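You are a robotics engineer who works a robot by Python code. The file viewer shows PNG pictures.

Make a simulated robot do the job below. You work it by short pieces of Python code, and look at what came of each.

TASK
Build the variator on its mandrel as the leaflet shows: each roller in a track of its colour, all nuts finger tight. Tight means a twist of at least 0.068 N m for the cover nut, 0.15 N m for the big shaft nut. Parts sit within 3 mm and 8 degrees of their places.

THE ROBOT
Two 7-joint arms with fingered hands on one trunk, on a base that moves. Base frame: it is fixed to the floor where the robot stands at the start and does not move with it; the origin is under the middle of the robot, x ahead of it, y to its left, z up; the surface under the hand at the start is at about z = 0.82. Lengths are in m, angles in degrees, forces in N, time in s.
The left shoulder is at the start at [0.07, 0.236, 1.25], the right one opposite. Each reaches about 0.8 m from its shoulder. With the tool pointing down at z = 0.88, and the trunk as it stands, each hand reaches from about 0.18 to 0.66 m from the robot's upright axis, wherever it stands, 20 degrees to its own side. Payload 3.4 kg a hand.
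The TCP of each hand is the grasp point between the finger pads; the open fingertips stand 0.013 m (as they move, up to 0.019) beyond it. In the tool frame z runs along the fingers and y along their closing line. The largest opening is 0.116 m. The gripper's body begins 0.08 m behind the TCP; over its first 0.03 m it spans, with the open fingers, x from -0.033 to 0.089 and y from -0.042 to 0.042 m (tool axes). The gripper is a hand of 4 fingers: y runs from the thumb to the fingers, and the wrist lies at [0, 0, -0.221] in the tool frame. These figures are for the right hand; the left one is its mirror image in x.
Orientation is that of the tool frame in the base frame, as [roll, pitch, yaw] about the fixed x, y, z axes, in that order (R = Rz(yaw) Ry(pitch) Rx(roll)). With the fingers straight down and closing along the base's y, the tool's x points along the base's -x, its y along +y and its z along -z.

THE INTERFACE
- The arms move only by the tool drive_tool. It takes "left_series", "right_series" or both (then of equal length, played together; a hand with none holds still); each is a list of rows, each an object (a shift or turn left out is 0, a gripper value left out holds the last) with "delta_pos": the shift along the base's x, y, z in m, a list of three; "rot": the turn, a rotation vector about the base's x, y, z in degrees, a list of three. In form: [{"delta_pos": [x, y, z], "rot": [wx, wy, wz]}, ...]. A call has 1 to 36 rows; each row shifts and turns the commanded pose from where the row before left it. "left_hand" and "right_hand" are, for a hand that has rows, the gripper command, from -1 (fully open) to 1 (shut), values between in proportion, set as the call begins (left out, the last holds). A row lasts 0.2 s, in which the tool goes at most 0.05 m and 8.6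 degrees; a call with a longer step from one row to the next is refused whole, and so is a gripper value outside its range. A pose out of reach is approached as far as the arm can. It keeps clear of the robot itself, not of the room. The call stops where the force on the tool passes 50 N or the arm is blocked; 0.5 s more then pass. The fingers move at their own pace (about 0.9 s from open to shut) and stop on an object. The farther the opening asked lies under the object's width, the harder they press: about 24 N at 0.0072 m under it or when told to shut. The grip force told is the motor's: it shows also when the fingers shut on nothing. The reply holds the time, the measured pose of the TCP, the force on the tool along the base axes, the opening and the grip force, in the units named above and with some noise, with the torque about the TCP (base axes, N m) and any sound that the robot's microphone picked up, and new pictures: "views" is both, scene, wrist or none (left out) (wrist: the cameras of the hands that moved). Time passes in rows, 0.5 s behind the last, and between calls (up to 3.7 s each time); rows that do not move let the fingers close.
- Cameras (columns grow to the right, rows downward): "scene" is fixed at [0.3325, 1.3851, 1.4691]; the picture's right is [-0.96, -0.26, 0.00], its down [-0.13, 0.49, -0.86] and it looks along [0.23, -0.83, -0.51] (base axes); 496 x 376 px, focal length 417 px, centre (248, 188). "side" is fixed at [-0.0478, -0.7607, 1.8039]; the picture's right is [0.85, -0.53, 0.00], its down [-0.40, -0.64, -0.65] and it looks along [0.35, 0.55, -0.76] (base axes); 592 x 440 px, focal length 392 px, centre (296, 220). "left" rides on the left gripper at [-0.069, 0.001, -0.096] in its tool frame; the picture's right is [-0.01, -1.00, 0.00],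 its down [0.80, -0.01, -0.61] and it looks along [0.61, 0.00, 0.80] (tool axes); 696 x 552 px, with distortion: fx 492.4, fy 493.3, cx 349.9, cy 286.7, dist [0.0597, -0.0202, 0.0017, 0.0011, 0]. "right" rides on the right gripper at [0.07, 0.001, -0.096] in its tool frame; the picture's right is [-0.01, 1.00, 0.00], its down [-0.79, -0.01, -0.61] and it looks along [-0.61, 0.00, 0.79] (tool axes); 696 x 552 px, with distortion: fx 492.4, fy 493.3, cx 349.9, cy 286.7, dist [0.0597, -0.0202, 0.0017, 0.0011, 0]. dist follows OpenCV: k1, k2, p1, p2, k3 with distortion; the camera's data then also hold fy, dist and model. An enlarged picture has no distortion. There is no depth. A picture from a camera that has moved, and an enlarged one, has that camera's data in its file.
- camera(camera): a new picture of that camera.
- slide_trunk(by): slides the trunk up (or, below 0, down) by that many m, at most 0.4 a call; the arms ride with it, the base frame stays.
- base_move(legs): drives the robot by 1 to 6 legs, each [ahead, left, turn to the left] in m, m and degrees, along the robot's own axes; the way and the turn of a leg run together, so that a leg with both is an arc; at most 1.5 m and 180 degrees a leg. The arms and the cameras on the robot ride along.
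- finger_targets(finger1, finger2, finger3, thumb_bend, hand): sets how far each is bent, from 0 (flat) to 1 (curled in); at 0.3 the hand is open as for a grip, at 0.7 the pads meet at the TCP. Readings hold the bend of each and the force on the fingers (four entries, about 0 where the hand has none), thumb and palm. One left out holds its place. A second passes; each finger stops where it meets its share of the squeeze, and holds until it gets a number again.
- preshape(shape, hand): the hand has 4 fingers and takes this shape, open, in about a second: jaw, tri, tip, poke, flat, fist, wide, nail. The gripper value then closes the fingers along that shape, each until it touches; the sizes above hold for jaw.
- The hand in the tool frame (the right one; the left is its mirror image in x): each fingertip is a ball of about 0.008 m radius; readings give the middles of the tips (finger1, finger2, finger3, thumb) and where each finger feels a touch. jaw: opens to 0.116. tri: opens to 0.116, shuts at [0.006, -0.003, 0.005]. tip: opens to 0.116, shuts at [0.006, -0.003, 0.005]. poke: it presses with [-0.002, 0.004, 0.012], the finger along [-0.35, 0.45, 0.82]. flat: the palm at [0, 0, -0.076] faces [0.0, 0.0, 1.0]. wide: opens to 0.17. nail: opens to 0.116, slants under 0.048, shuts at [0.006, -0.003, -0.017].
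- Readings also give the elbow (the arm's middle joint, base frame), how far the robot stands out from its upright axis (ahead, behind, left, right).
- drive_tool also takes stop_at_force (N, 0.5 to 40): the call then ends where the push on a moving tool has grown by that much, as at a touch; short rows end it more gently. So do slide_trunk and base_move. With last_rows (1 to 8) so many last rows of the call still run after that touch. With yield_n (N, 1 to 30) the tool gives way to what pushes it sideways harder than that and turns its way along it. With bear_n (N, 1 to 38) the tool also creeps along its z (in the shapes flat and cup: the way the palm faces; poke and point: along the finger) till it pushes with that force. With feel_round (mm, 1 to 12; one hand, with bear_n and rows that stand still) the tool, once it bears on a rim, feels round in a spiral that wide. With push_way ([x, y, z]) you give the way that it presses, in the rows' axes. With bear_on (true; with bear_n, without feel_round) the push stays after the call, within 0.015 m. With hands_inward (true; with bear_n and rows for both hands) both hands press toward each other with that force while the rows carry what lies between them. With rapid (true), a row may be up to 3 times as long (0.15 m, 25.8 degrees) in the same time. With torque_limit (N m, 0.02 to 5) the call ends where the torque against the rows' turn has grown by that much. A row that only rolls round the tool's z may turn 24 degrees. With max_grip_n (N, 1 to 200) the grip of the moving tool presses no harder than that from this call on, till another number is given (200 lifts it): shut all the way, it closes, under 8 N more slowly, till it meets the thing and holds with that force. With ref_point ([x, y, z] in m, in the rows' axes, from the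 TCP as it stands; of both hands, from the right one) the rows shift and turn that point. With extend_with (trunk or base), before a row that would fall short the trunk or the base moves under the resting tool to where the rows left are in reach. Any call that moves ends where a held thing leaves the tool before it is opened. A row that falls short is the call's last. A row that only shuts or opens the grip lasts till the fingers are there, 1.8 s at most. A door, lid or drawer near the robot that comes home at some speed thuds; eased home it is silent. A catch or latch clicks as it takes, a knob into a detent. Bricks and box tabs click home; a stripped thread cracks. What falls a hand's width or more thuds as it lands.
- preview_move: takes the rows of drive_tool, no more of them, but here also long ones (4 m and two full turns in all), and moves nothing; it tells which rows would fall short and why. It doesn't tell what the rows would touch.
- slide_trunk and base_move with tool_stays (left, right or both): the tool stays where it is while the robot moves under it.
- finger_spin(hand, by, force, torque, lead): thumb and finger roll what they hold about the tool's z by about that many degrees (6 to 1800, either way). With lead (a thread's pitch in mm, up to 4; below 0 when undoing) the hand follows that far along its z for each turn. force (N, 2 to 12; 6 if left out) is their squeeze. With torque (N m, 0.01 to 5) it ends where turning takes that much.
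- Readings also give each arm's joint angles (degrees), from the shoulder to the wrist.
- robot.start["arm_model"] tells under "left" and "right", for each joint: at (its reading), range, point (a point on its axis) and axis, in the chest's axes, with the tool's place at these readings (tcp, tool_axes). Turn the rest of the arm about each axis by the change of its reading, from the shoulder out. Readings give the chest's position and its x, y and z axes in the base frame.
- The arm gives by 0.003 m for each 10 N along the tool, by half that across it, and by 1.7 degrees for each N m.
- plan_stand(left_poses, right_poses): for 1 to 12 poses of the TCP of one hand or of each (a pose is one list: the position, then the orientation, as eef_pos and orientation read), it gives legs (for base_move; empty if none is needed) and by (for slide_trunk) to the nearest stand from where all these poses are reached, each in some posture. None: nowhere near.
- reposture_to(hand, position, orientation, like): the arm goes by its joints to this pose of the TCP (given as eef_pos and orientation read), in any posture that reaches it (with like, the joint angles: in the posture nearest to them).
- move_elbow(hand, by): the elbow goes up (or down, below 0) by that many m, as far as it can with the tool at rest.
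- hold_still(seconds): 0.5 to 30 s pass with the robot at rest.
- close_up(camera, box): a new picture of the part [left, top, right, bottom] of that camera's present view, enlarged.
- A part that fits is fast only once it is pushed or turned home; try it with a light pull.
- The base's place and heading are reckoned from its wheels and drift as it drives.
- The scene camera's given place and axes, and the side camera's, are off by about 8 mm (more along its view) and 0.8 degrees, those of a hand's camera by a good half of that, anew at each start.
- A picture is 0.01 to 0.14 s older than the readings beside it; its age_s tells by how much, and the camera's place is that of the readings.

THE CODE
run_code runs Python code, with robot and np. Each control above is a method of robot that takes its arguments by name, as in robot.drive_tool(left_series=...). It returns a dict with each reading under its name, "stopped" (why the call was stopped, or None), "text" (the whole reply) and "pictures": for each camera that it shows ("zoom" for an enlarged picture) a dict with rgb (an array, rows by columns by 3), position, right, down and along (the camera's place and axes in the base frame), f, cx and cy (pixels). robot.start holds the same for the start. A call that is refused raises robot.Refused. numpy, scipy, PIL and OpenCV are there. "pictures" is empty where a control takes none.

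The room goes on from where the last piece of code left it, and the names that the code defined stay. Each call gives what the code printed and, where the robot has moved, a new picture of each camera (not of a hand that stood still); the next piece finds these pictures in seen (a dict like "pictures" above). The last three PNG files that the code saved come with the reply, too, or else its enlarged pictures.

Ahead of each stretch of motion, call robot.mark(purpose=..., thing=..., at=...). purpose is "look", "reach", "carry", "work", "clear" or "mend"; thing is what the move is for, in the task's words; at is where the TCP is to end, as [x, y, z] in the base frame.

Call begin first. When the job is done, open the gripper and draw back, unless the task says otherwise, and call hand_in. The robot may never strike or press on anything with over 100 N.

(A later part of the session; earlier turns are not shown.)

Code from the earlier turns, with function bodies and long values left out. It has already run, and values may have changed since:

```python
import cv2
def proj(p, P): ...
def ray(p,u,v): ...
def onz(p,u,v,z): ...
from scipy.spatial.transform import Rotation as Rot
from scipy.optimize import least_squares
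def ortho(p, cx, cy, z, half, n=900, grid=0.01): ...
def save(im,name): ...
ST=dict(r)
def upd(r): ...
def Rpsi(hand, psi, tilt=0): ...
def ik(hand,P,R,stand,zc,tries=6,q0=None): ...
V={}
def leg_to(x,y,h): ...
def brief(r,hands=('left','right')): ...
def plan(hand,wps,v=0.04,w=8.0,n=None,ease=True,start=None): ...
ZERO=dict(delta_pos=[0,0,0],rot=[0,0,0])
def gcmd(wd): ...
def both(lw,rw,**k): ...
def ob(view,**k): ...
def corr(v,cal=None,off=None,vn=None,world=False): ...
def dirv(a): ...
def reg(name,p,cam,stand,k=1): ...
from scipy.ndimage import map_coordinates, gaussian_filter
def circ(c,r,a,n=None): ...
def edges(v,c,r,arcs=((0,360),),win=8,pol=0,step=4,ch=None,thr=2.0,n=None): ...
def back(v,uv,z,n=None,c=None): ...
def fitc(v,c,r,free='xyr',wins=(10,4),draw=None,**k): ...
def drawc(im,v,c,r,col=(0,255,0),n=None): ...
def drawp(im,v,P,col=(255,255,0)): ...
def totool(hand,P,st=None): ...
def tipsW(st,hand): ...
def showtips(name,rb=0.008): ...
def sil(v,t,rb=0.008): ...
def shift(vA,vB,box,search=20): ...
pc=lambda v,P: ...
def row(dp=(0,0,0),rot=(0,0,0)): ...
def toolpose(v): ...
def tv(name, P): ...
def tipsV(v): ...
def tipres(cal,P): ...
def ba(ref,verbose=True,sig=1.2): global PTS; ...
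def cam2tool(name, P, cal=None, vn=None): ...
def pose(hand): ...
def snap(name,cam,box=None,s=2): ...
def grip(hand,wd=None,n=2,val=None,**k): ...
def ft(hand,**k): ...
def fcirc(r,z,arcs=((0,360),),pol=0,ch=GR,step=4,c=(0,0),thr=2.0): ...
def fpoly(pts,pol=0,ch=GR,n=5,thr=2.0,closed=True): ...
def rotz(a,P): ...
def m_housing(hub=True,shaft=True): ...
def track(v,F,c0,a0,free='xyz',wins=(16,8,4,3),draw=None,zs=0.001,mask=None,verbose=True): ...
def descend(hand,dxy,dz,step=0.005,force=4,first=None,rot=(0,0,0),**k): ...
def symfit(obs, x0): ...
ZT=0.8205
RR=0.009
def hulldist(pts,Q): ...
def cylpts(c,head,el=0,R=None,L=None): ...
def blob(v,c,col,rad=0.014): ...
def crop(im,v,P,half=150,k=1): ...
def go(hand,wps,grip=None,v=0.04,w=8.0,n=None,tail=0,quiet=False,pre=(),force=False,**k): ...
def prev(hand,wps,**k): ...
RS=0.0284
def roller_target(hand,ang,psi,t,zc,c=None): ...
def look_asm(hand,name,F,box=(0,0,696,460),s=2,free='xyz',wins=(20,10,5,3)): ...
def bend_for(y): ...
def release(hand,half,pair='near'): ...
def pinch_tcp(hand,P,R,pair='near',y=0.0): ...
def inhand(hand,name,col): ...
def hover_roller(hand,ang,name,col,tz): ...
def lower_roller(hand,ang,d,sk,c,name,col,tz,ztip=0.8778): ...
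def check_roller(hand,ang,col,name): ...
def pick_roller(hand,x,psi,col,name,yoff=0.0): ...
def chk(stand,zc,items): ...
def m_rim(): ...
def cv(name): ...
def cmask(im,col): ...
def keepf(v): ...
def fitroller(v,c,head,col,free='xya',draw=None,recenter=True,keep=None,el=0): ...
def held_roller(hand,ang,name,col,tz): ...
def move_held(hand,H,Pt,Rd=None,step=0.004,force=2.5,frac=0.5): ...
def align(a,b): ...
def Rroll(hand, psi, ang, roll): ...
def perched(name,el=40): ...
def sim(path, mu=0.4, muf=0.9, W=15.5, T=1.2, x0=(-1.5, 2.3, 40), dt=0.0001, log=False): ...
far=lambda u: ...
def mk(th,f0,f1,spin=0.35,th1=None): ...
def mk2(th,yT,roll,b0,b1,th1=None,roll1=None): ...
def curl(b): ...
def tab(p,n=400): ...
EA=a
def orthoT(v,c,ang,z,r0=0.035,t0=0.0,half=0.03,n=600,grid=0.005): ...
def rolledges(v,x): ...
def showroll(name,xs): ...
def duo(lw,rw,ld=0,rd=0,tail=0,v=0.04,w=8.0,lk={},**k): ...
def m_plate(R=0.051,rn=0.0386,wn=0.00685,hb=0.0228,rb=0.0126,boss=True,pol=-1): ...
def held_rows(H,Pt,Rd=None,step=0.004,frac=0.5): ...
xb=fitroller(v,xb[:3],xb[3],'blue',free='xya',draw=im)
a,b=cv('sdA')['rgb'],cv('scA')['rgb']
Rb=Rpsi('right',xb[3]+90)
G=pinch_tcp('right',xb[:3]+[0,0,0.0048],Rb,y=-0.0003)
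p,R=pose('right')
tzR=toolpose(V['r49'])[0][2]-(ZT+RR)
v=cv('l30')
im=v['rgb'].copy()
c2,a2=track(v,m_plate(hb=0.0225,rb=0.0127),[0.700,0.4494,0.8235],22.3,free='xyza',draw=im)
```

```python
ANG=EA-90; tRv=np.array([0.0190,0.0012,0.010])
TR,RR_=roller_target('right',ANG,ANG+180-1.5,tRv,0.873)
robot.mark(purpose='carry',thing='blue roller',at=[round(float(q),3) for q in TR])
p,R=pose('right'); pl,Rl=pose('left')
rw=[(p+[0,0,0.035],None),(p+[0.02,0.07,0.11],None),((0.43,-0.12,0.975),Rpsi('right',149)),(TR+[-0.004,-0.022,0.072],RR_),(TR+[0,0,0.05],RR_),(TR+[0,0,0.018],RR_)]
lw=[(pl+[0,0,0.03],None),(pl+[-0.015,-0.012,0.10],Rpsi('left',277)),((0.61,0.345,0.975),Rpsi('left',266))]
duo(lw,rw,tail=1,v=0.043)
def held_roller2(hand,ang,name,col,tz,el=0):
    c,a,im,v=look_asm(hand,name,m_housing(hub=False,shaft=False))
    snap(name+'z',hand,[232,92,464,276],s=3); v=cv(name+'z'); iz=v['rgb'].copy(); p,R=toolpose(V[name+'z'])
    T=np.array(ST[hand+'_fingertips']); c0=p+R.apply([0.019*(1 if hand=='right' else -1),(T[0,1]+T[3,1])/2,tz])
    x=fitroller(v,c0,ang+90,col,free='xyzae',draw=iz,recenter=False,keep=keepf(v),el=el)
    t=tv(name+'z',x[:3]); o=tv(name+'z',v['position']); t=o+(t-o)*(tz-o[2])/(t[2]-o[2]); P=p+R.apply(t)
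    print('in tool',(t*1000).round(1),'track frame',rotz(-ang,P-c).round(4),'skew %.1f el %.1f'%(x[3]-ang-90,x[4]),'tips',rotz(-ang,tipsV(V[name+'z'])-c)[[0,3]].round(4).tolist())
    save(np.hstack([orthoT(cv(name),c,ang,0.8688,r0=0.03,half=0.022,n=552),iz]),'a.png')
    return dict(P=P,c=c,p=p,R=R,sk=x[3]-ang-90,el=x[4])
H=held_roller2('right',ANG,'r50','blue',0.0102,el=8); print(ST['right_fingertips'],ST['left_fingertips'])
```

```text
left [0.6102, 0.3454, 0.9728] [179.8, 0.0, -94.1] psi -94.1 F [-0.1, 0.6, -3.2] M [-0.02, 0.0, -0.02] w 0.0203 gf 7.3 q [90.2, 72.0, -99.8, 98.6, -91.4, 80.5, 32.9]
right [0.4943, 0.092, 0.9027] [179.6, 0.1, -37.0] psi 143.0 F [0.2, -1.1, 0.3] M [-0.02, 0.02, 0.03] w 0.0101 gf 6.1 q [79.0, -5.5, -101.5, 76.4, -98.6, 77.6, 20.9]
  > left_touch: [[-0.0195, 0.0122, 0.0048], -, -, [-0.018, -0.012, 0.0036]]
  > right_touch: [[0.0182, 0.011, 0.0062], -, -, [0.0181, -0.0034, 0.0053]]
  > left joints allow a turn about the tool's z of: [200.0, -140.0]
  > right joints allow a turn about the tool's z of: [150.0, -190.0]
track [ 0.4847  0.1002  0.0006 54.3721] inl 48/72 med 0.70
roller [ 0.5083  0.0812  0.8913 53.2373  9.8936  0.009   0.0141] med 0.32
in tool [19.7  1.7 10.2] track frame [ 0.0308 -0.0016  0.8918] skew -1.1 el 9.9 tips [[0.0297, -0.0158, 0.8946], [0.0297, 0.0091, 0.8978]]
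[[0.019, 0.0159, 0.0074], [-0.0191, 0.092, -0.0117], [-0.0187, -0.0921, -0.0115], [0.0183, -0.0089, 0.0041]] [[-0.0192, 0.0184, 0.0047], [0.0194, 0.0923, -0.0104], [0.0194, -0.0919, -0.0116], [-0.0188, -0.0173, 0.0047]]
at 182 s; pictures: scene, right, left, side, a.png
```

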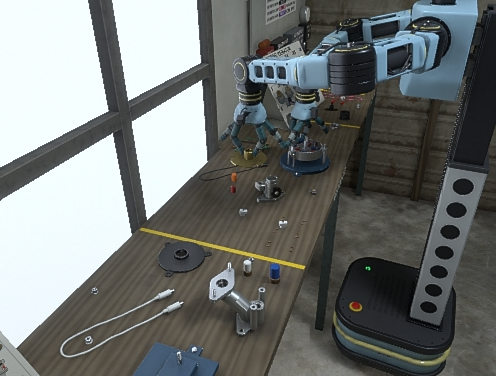

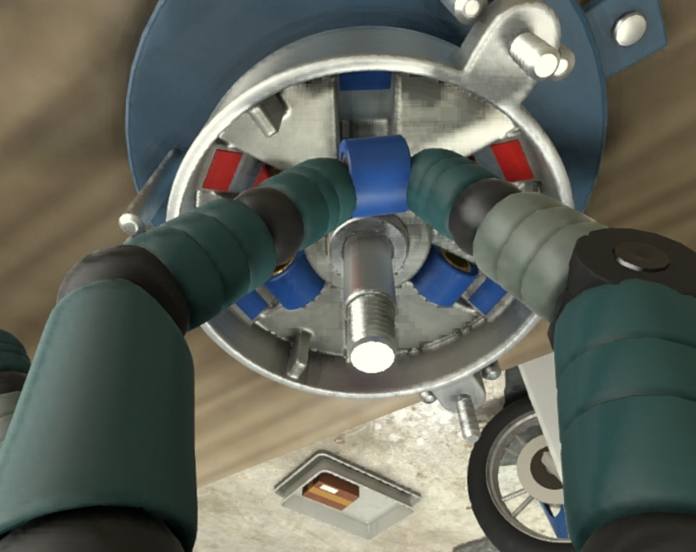

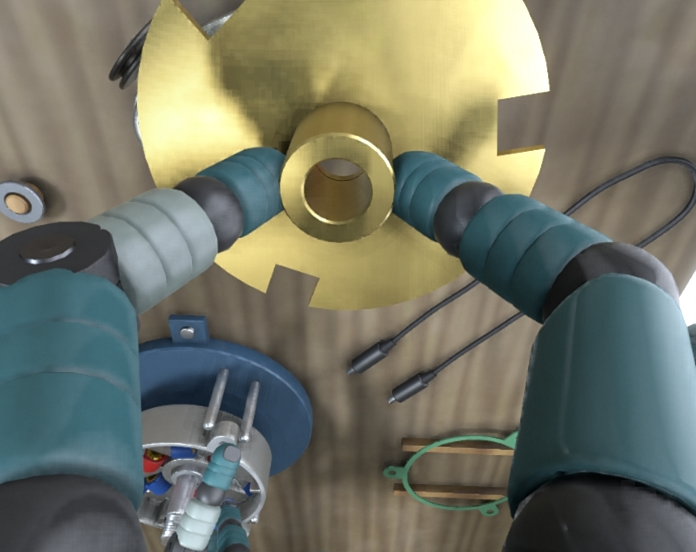

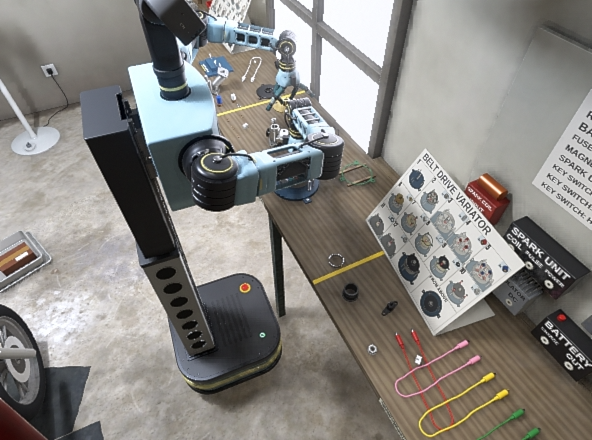

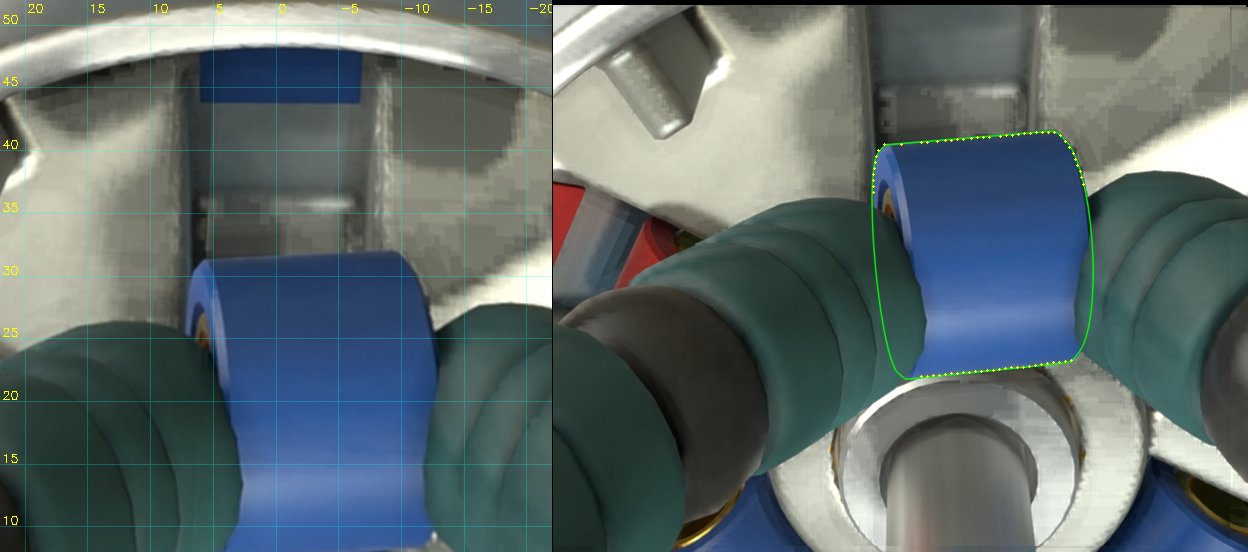

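```python
c=H['c']; H['P']=H['P']+rotz(ANG,[0,-0.0003,0]); Pt=np.r_[c[:2],0]+rotz(ANG,[RS,-0.0009,0])+[0,0,0.8798+c[2]]
Rd=Rot.from_euler('z',1.0,degrees=True)*Rot.from_rotvec(-np.radians(6)*dirv(ANG))
rr=held_rows(H,Pt,Rd,step=0.004,frac=0.67)
r=upd(robot.drive_tool(right_series=rr+[ZERO])); brief(r,('right',)); print(r['right_finger forces'])
H=held_roller2('right',ANG,'r51','blue',0.0102,el=5)
```

```text
right [0.4928, 0.0948, 0.8905] [174.2, -0.2, -36.3] psi 143.7 F [0.5, 0.6, 0.4] M [0.03, 0.02, 0.0] w 0.0101 gf 6.2 q [77.4, -11.5, -102.7, 67.1, -96.3, 81.5, 16.6]
  > left_touch: [[-0.0189, 0.0125, 0.0056], -, -, [-0.0189, -0.0117, 0.0038]]
  > right_touch: [[0.0183, 0.0098, 0.0057], -, -, [0.0184, -0.0033, 0.005]]
  > right joints allow a turn about the tool's z of: [160.0, -180.0]
[6.3, 0.0, 0.0, 0.0, 6.2, 0.0]
track [ 0.4847  0.0998 -0.0003 54.3721] inl 70/88 med 0.44
roller [ 0.5054  0.0832  0.8775 53.9192  4.5382  0.009   0.0141] med 0.38
in tool [19.7  1.8 10.2] track frame [ 0.0275 -0.0012  0.88  ] skew -0.5 el 4.5 tips [[0.0266, -0.0149, 0.8842], [0.0262, 0.0101, 0.885]]
at 183 s; pictures: scene, right, side, a.png
```

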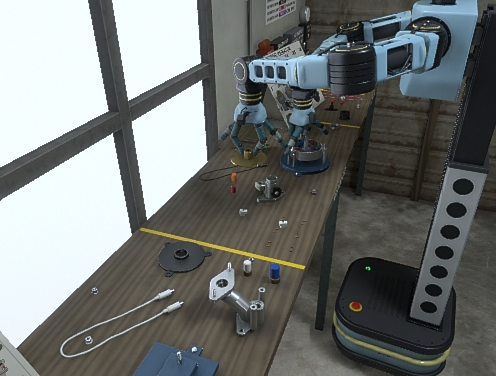

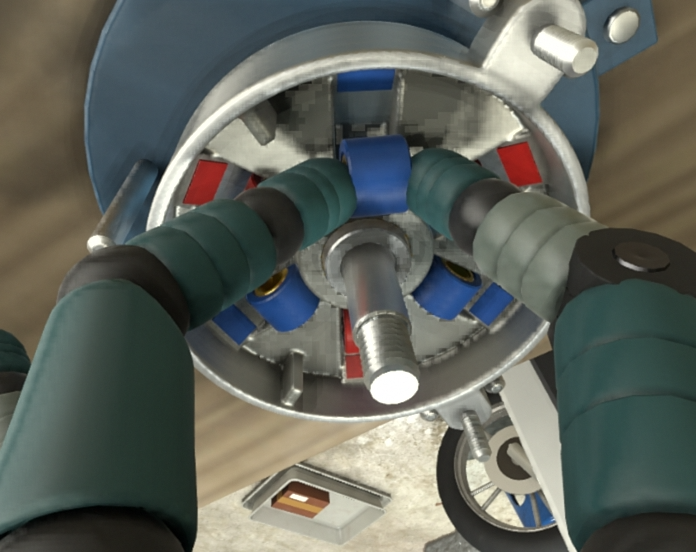

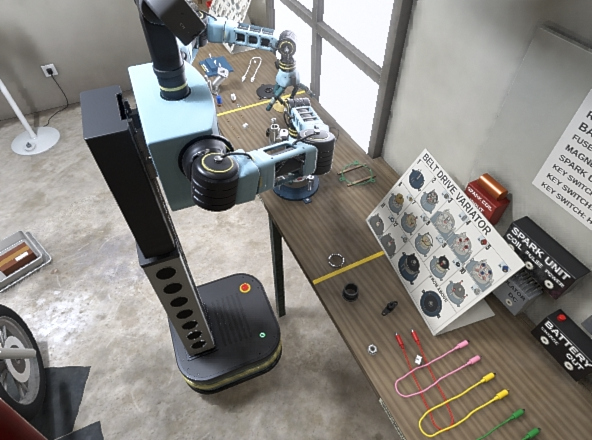

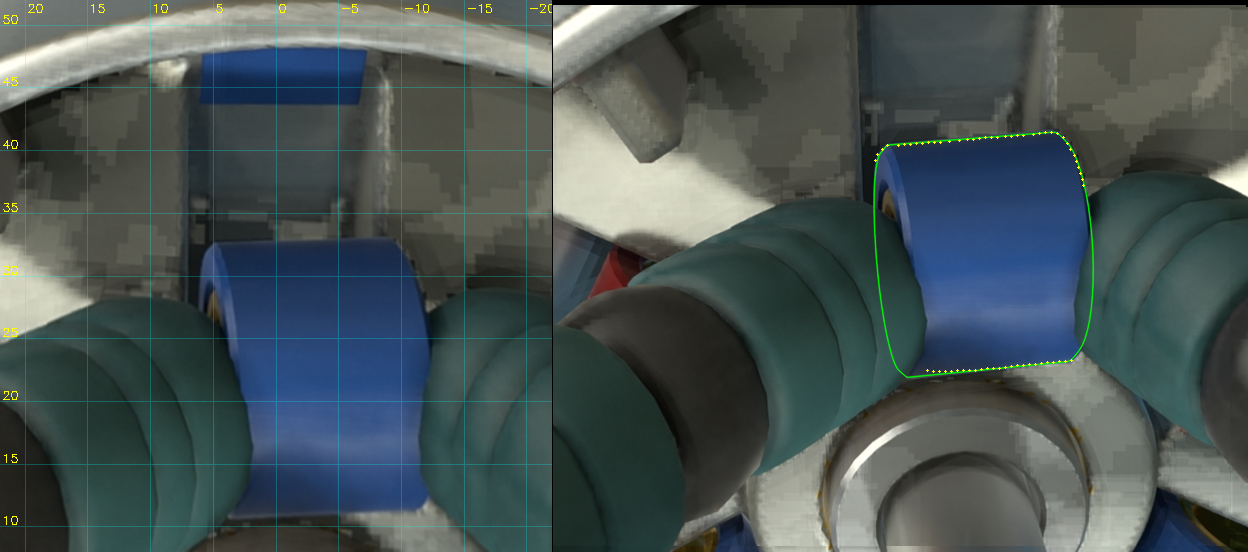

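```python
r=descend('right',rotz(ANG,[0.0009,0.0003,0]),-0.0059,step=0.002,force=3)
H=held_roller2('right',ANG,'r52','blue',0.0102,el=5); print(ST['right_fingertips'])
```

```text
STOPPED: stopped in row 3 (right hand): the force on the tool changed by as much as was asked; the commanded pose now lies on the row's line, as far along as the tool got
right [0.4933, 0.0943, 0.8859] [174.2, -0.3, -36.3] psi 143.7 F [0.3, -0.7, -0.1] M [0.0, -0.01, 0.02] w 0.0101 gf 6.4 q [77.0, -11.8, -103.0, 66.4, -96.5, 81.1, 16.3]
  > left_touch: [[-0.0189, 0.0112, 0.0047], -, -, [-0.018, -0.0117, 0.004]]
  > right_touch: [[0.0187, 0.0115, 0.0065], -, -, [0.0182, -0.0033, 0.005]]
  > right joints allow a turn about the tool's z of: [160.0, -180.0]
  > stopped in row 3 (right hand): the force on the tool changed by as much as was asked; the commanded pose now lies on the row's line, as far along as the tool got
[6.5, 0.1, 0.0, 0.0, 6.3, 0.1]
track [ 0.4843  0.0995 -0.0002 54.3721] inl 64/84 med 0.61
roller [ 0.5055  0.0828  0.8742 52.445   9.9676  0.009   0.0141] med 0.35
in tool [19.5  2.5 10.2] track frame [ 0.0277 -0.001   0.876 ] skew -1.9 el 10.0 tips [[0.0267, -0.0149, 0.8793], [0.0266, 0.0105, 0.8822]]
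[[0.0186, 0.0168, 0.0083], [-0.0191, 0.092, -0.0117], [-0.0187, -0.0921, -0.0115], [0.0183, -0.0082, 0.0029]]
at 185 s; pictures: scene, right, side, a.png
```

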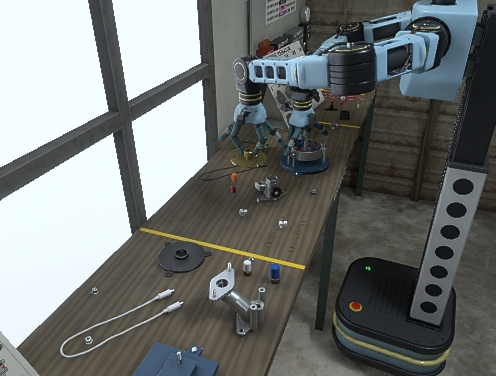

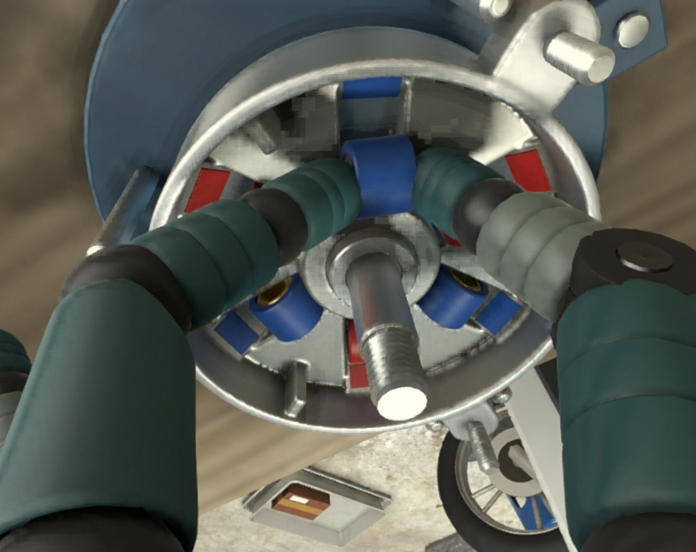

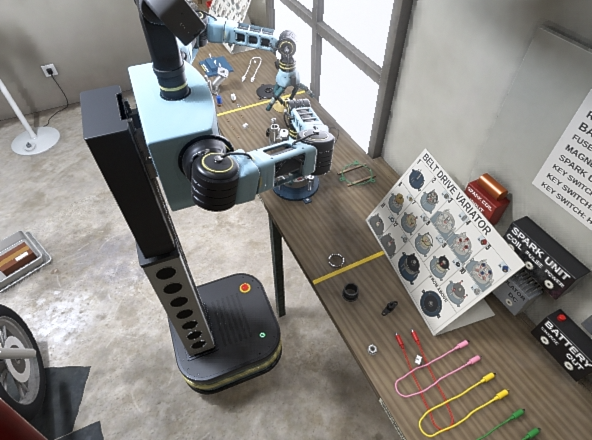

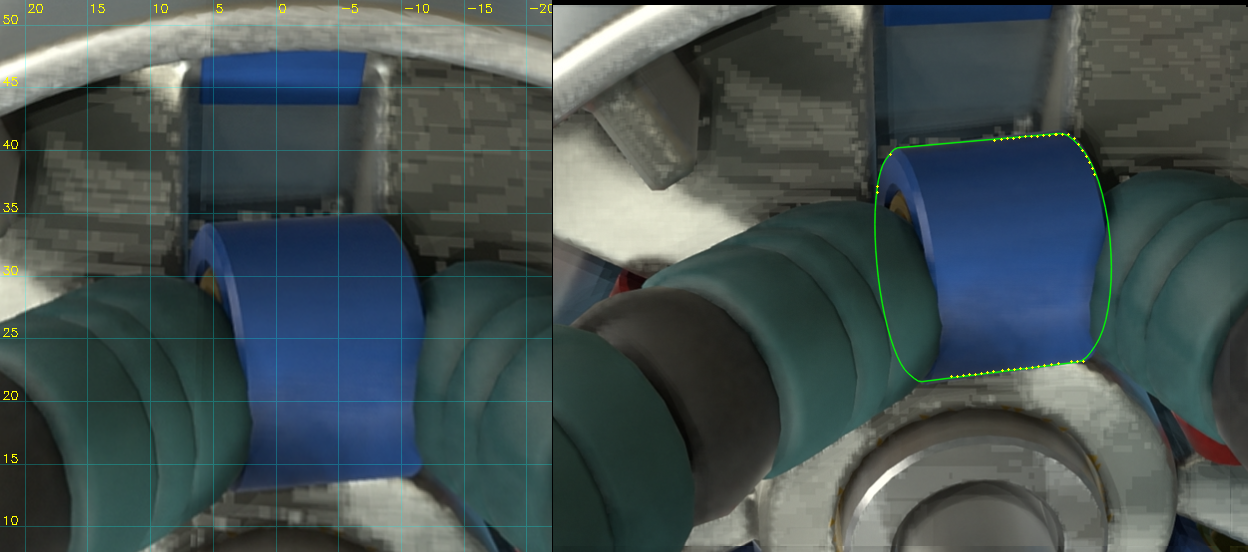

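```python
Rd=Rot.from_euler('z',1.3,degrees=True)*Rot.from_rotvec(-np.radians(4)*dirv(ANG))
rr=held_rows(H,H['P']+rotz(ANG,[0.0005,-0.0010,0.0001]),Rd,frac=1)
r=upd(robot.drive_tool(right_series=rr+[ZERO,row([0,0,-0.0011]),row([0,0,-0.0011]),ZERO,ZERO])); brief(r,('right',)); print(r['right_finger forces'],r['right_fingertips'],r['right_mean force'],rotz(-ANG,r['right_mean force']))
H=held_roller2('right',ANG,'r53','blue',0.0102,el=5)
```

```text
right [0.494, 0.0941, 0.884] [170.2, -0.4, -34.9] psi 145.1 F [-0.4, 0.6, 0.0] M [0.04, -0.01, 0.03] w 0.0101 gf 6.8 q [76.4, -15.6, -103.7, 59.9, -95.0, 84.4, 12.2]
  > left_touch: [[-0.019, 0.0125, 0.0051], -, -, [-0.0183, -0.0115, 0.0035]]
  > right_touch: [[0.0186, 0.0107, 0.0064], -, -, [0.0183, -0.0028, 0.0042]]
  > right joints allow a turn about the tool's z of: [160.0, -180.0]
[5.8, 0.0, 0.1, 0.0, 6.5, 0.0] [[0.0186, 0.0168, 0.0083], [-0.0191, 0.092, -0.0117], [-0.0187, -0.0921, -0.0115], [0.0183, -0.0082, 0.0029]] [0.38, 0.6, -0.51] [-0.0406  0.709  -0.51  ]
track [ 0.484   0.0999  0.0002 54.3721] inl 34/44 med 0.65
roller [ 0.5062  0.0823  0.8731 53.6812  4.0056  0.009   0.0141] med 0.48
in tool [19.5  2.4 10.2] track frame [ 0.0287 -0.0012  0.8739] skew -0.7 el 4.0 tips [[0.028, -0.0151, 0.8782], [0.0273, 0.0105, 0.8793]]
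at 186 s; pictures: scene, right, side, a.png
```

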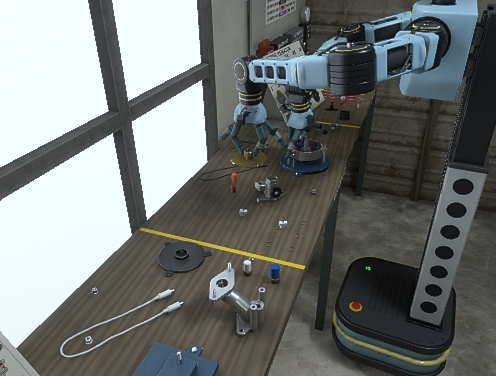

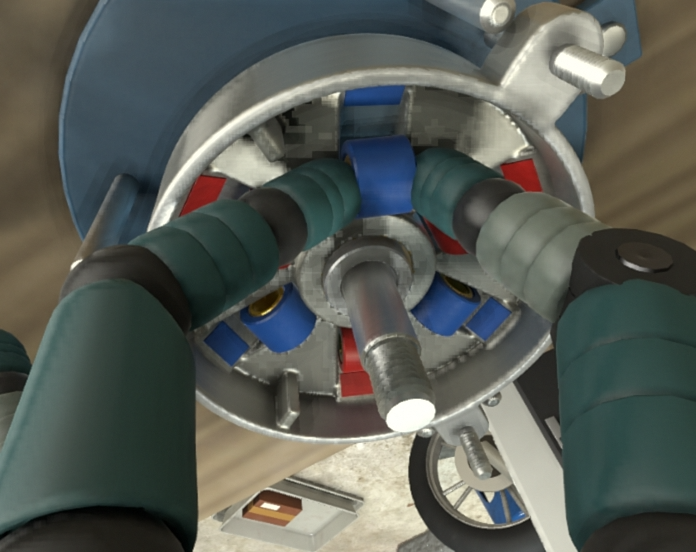

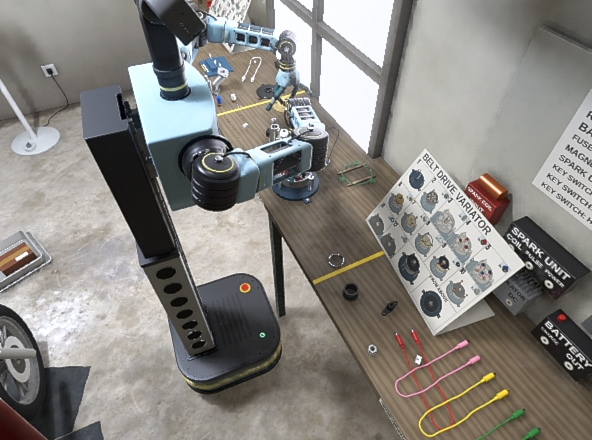

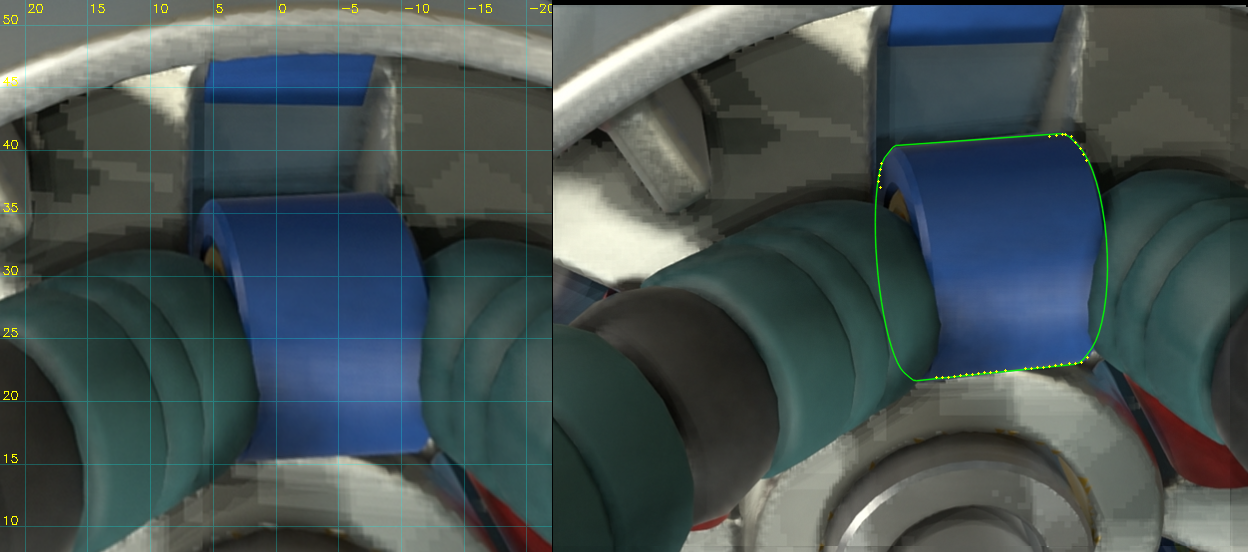

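```python
p,R=pose('right'); T=np.array(ST['right_fingertips']); H2=dict(P=p+R.apply(T[0]),p=p,R=R)
robot.mark(purpose='clear',thing='blue roller',at=[0.494,0.094,0.885])
rr=held_rows(H2,H2['P']+rotz(ANG,[0,-0.0004,0.0]),Rot.from_rotvec(np.radians(2.6)*dirv(ANG)),frac=1)
r=upd(robot.drive_tool(right_series=rr+[ZERO,ZERO])); print(r['right_fingertips'],rotz(-ANG,r['right_mean force']))
H=held_roller2('right',ANG,'r54','blue',0.0102,el=7)
```

```text
[[0.0186, 0.0168, 0.0083], [-0.0191, 0.092, -0.0117], [-0.0187, -0.0921, -0.0115], [0.0183, -0.0082, 0.0029]] [-0.4874  0.9548 -0.24  ]
track [ 0.4838  0.0988  0.0005 54.3721] inl 34/46 med 0.77
roller [ 0.5052  0.0813  0.8742 53.4954  7.1765  0.009   0.0141] med 0.33
in tool [19.7  2.3 10.2] track frame [ 0.0281 -0.0015  0.8749] skew -0.9 el 7.2 tips [[0.0272, -0.0157, 0.8786], [0.0265, 0.0098, 0.8808]]
at 187 s; pictures: scene, side, a.png
```

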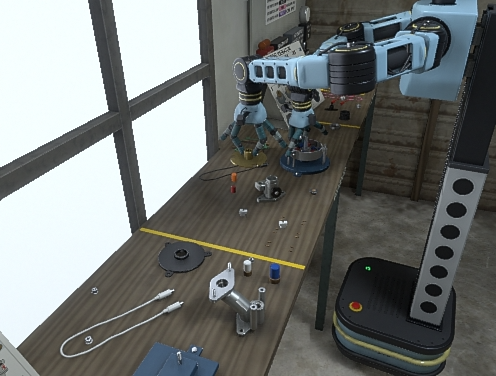

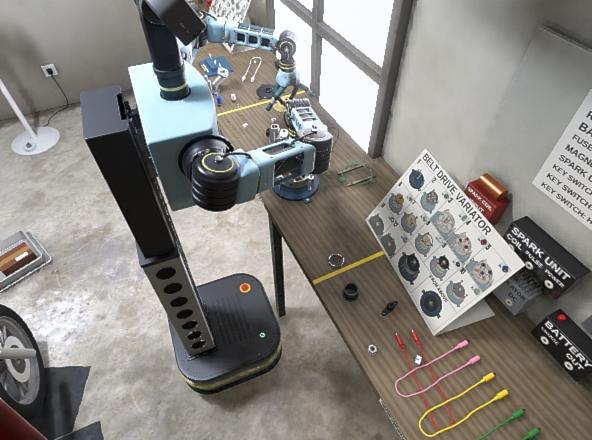

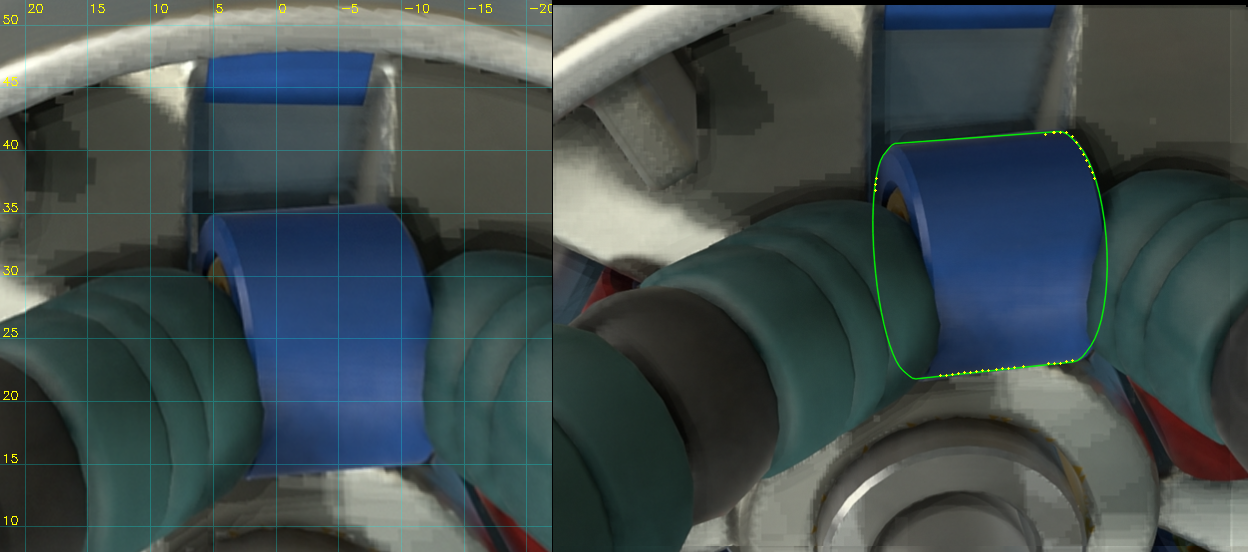

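```python
ft('right',finger1=0.62,thumb_bend=0.655)
snap('r55z','right',[232,92,464,276],s=3); save(cv('r55z')['rgb'],'a.png')
```

```text
right [0.4922, 0.0925, 0.8857] [172.5, -0.1, -34.7] psi 145.3 F [0.2, -0.3, 0.3] M [0.0, -0.02, 0.02] w 0.0171 gf 0.0 q [76.8, -13.1, -103.4, 64.2, -95.8, 82.5, 13.9]
  > left_touch: [[-0.0186, 0.0118, 0.0052], -, -, [-0.0181, -0.0119, 0.0038]]
[[0.0184, 0.019, 0.0059], [-0.0191, 0.092, -0.0117], [-0.0187, -0.0921, -0.0115], [0.0169, -0.0125, 0.0048]] [0.0, 0.0, 0.0, 0.1, 0.0, 0.0] [0.62, 0.0, 0.0, 0.66]
at 188 s; pictures: scene, right, side, a.png
```

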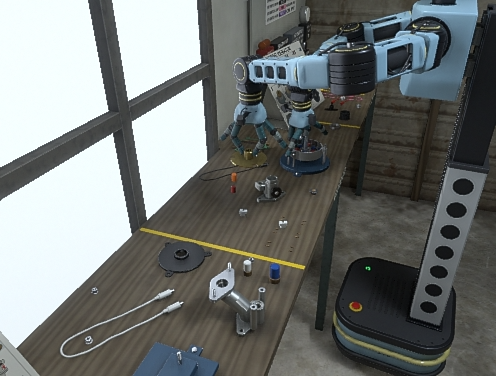

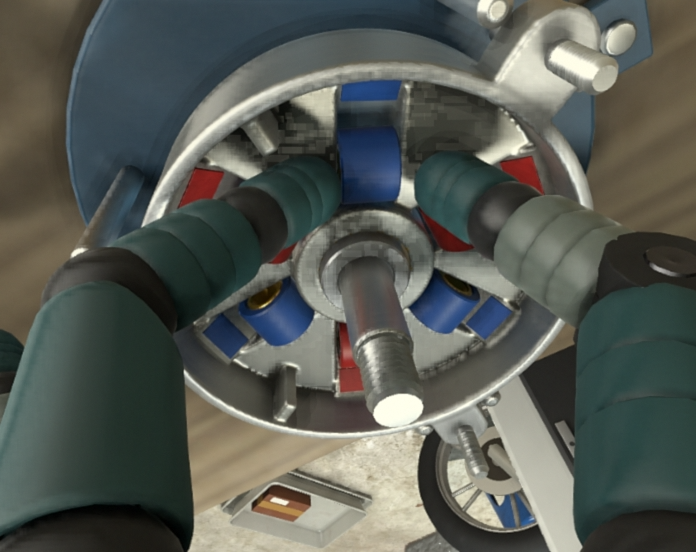

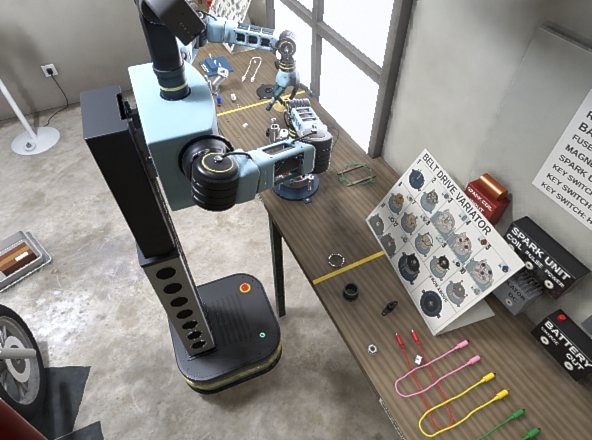

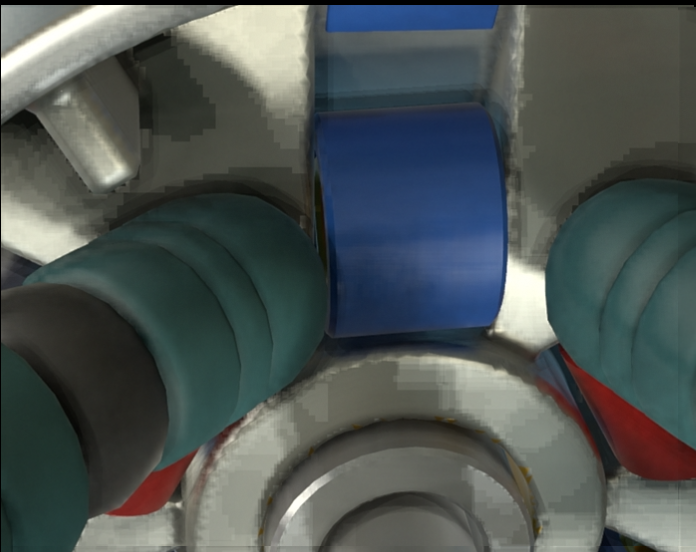

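```python
def track6(v,F,c0,R0,wins=(16,8,4,3),draw=None,prior=(0.004,0.004,0.004,8,8,8),mask=None,verbose=True):
    """pose = c, R ; increments: shift and world rotvec (deg); prior = sigma of each (0 fixes it)"""
    x=np.zeros(6); idx=[i for i in range(6) if prior[i]>0]; sg=np.array(prior,float)[idx]; im=v['rgb'].astype(np.float32); G={}; c0=np.array(c0,float)
    Hh,W=im.shape[:2]; valid=cv2.erode((im.sum(2)>0).astype(np.uint8),np.ones((7,7),np.uint8))
    if mask is not None: valid=valid*(~mask)
    RR=lambda y:Rot.from_rotvec(np.radians(y[3:]))*R0
    for win in wins:
        Ps=[];Q=[];Ns=[]; Rm=RR(x)
        for f in F:
            if f['ch'] not in G: G[f['ch']]=gaussian_filter(im@np.array(f['ch'],np.float32),0.8)
            g=G[f['ch']]; P=Rm.apply(f['P'])+c0+x[:3]; uv=proj(v,P); t=proj(v,P+1e-4*Rm.apply(f['T']))-uv
            nn=np.stack([t[:,1],-t[:,0]],1); nn/=np.linalg.norm(nn,axis=1)[:,None]; nn*=np.sign(((proj(v,P+1e-4*Rm.apply(f['N']))-uv)*nn).sum(1)+1e-12)[:,None]
            s=np.arange(-win,win+.01,0.25)
            for Pm,p,d in zip(f['P'],uv,nn):
                if not(win+2<p[0]<W-win-2 and win+2<p[1]<Hh-win-2): continue
                q=p+np.outer(s,d); gr=np.gradient(map_coordinates(g,[q[:,1],q[:,0]],order=1))*4
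                sc=np.abs(gr) if f['pol']==0 else gr*f['pol']; i=sc.argmax()
                if 0<i<len(s)-1 and sc[i]>f['thr'] and valid[int(q[i,1]),int(q[i,0])]: Ps.append(Pm);Q.append(q[i]);Ns.append(d)
        Ps=np.array(Ps);Q=np.array(Q);Ns=np.array(Ns)
        def res(p):
            y=x.copy(); y[idx]=p
            e=((proj(v,RR(y).apply(Ps)+c0+y[:3])-Q)*Ns).sum(1); sc=max(0.7,win/6)
            return np.r_[np.sign(e)*np.sqrt(np.log1p((e/sc)**2))/2,p/sg]
        sol=least_squares(res,x[idx],x_scale=np.array([1e-3,1e-3,1e-3,1,1,1])[idx]); x[idx]=sol.x
    c=c0+x[:3]; Rm=RR(x); e=((proj(v,Rm.apply(Ps)+c)-Q)*Ns).sum(1); n=Rm.apply([0,0,1]); xx=Rm.apply([1,0,0])
    if verbose: print('track6',c.round(4),'ang %.1f lean(x,y) %.1f %.1f'%(np.degrees(np.arctan2(xx[1],xx[0])),*np.degrees(n[:2])),'inl %d/%d'%((np.abs(e)<1.5).sum(),len(e)),'med %.2f'%np.median(np.abs(e)))
    if draw is not None:
        for f in F:
            for p in proj(v,Rm.apply(f['P'])+c): cv2.circle(draw,(int(round(p[0])),int(round(p[1]))),1,(255,0,255),-1)
        for q,ee in zip(Q,e):
            if abs(ee)<1.5: cv2.circle(draw,(int(round(q[0])),int(round(q[1]))),2,(0,255,0),-1)
    return c,Rm
def fingermask(v,dil=9):
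    im=v['rgb'].astype(float); m=(im[...,1]-im[...,0]>14)&(im[...,2]-im[...,0]>10)&(im[...,2]-im[...,1]<28)
    m=cv2.morphologyEx(m.astype(np.uint8),cv2.MORPH_OPEN,np.ones((5,5),np.uint8)); return cv2.dilate(m,np.ones((dil,dil),np.uint8))>0
Rz=lambda a:Rot.from_euler('z',a,degrees=True)
FP=m_plate(hb=0.0225,rb=0.0127); FP[-1]=fcirc(0.0074,0.0223,arcs=((0,360),),step=15,thr=4)
v=cv('l30'); c0,R0=track6(v,FP,[0.6992,0.4508,0.8237],Rz(21.8),mask=fingermask(v)); p,R=toolpose(V['l30']); print('on bench, in tool',R.inv().apply(c0-p),(R.inv()*R0).as_euler('xyz',degrees=True))
tP,RP=R.inv().apply(c0-p),R.inv()*R0
snap('l31','left',[116,0,580,368],s=3); v=cv('l31'); im=v['rgb'].copy(); p,R=toolpose(V['l31'])
c1,R1=track6(v,FP,p+R.apply(tP),R*RP,draw=im,mask=fingermask(v),wins=(24,12,6,3)); tP,RP=R.inv().apply(c1-p),R.inv()*R1; print('in tool',tP,RP.as_euler('xyz',degrees=True)); save(im,'a.png')
snap('sd3z','side',[392,335,444,380],s=6); save(cv2.resize(cv('sd3z')['rgb'],None,fx=2.5,fy=2.5,interpolation=cv2.INTER_CUBIC),'b.png')
```

```text
track6 [0.6992 0.4508 0.8236] ang 21.8 lean(x,y) 0.1 -0.0 inl 72/92 med 0.62
on bench, in tool [-0.0201  0.0002  0.0201] [ 179.9041   -0.1296 -101.5497]
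track6 [0.613  0.3649 0.953 ] ang 6.2 lean(x,y) -1.0 2.0 inl 84/119 med 0.76
in tool [-0.0193 -0.0004  0.0214] [ 178.1565    0.885  -100.1715]
at 188 s; pictures: a.png, b.png
```

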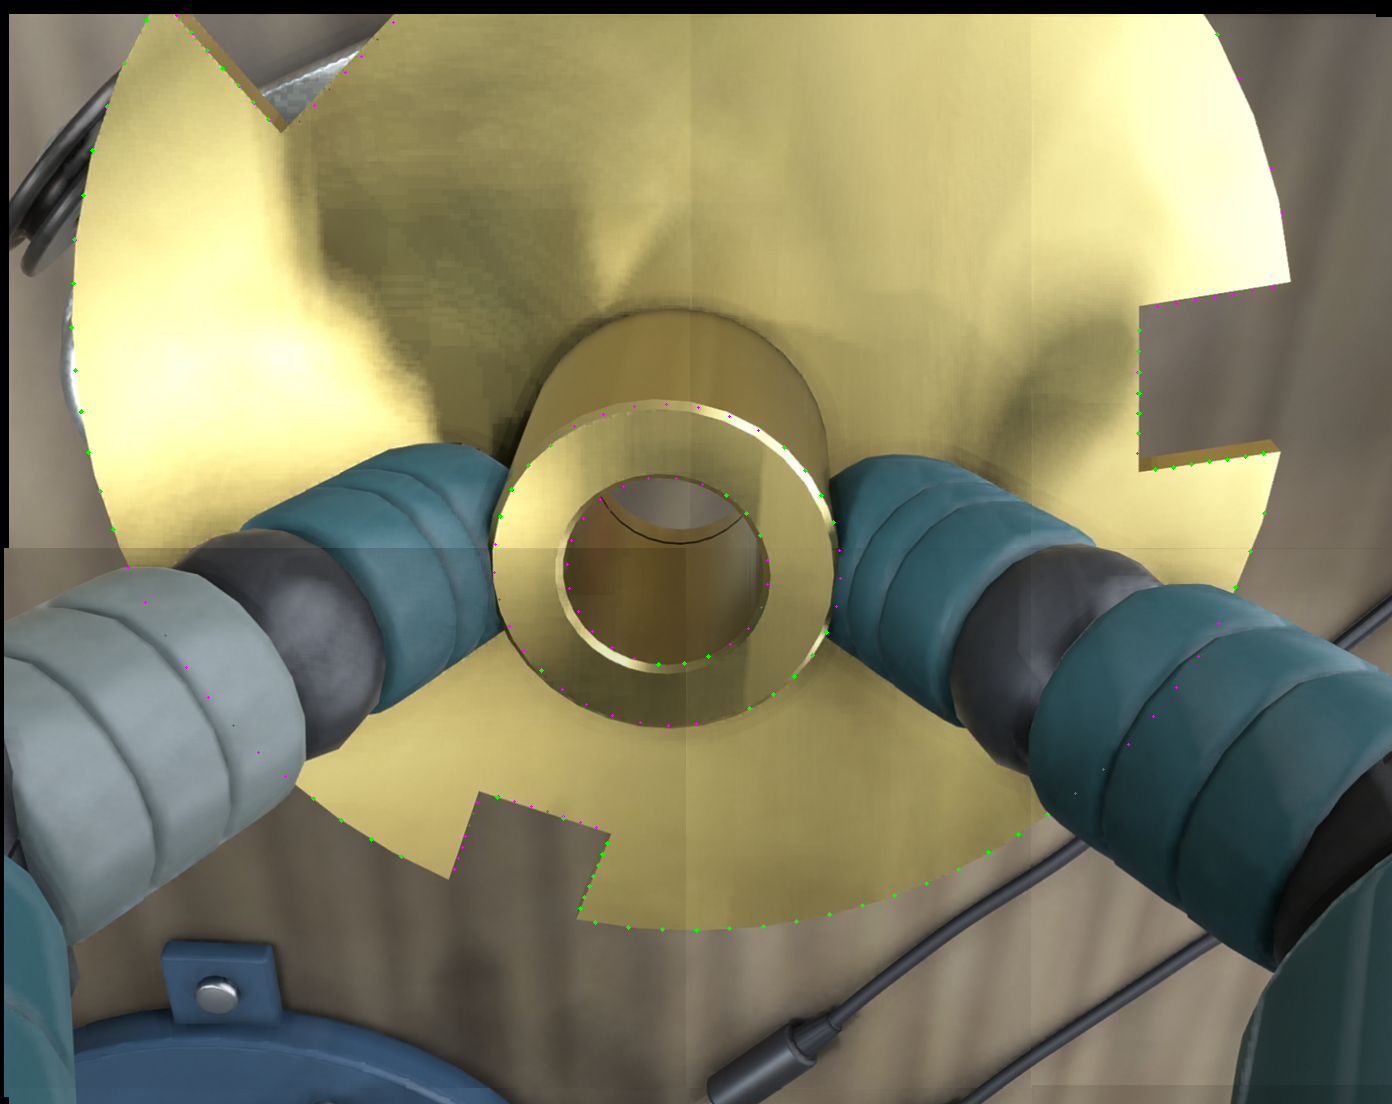

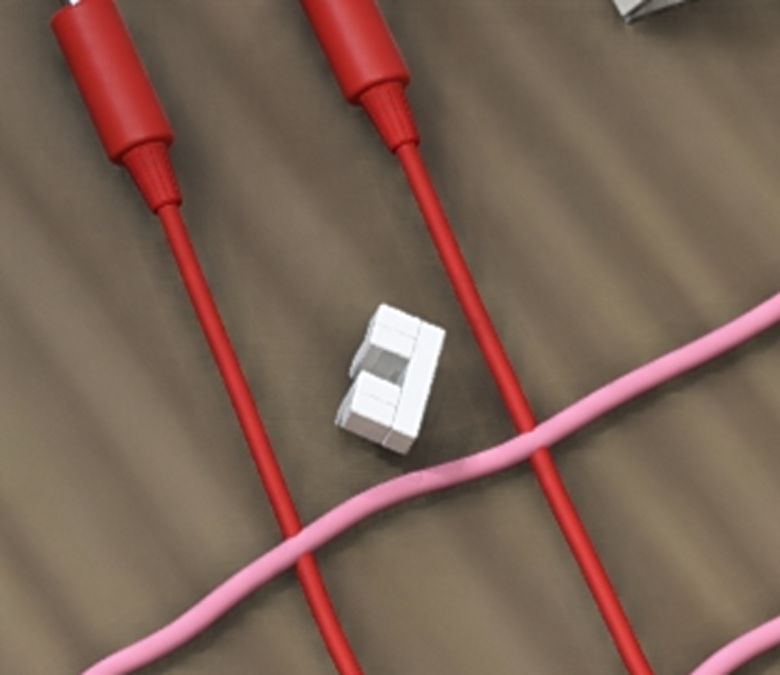

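```python
v=cv('l22w'); im=v['rgb'][370:560,270:480]; save(cv2.resize(im,None,fx=5,fy=5,interpolation=cv2.INTER_CUBIC),'a.png')
A=onz(v,340,397,0.8205); B=onz(v,433,397,0.8205); e=(B-A)/np.linalg.norm(B-A); n=np.cross([0,0,1],e); print(A,B,np.linalg.norm(B-A),np.degrees(np.arctan2(e[1],e[0])))
def onpl(v,u,w,P,n):
    d=ray(v,u,w); o=np.array(v['position']); return o+d*((P-o)@n)/(d@n)
M=(A+B)/2
for nm,uv in dict(shL=(329,437),shR=(438,437),hbL=(300,438),hbR=(447,437),htL=(289,478),htR=(446,478)).items():
    P=onpl(v,*uv,M,n); print(nm,round((P-M)@e,4),round(P[2]-0.8205,4))
zt=onpl(v,446,478,M,n)[2]
for nm,uv in dict(fL=(302,537),fR=(453,536),slotbL=(367,500),slotbR=(389,500),sfL=(357,536),sfR=(398,536)).items():
    P=onz(v,*uv,zt); print(nm,round((P-M)@e,4),round((P-M)@n,4))
v=cv('sd3z'); save(ortho(v,0.402,-0.598,0.8345,0.04,n=800),'b.png'); v=cv('sl2z'); save(v['rgb'],'c.png'); print(v['position'])
```

```text
[0.5972 0.4655 0.8205] [0.6096 0.4669 0.8205] 0.012539310425215841 6.0972012854779605
shL -0.0061 0.008
shR 0.0081 0.008
hbL -0.0099 0.0082
hbR 0.0093 0.008
htL -0.0096 0.0156
htR 0.0102 0.0156
fL -0.0098 -0.0107
fR 0.01 -0.0105
slotbL -0.0003 -0.0039
slotbR 0.0025 -0.0039
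sfL -0.0026 -0.0105
sfR 0.0028 -0.0105
[0.4357 0.7002 0.9691]
at 188 s; pictures: a.png, b.png, c.png
```

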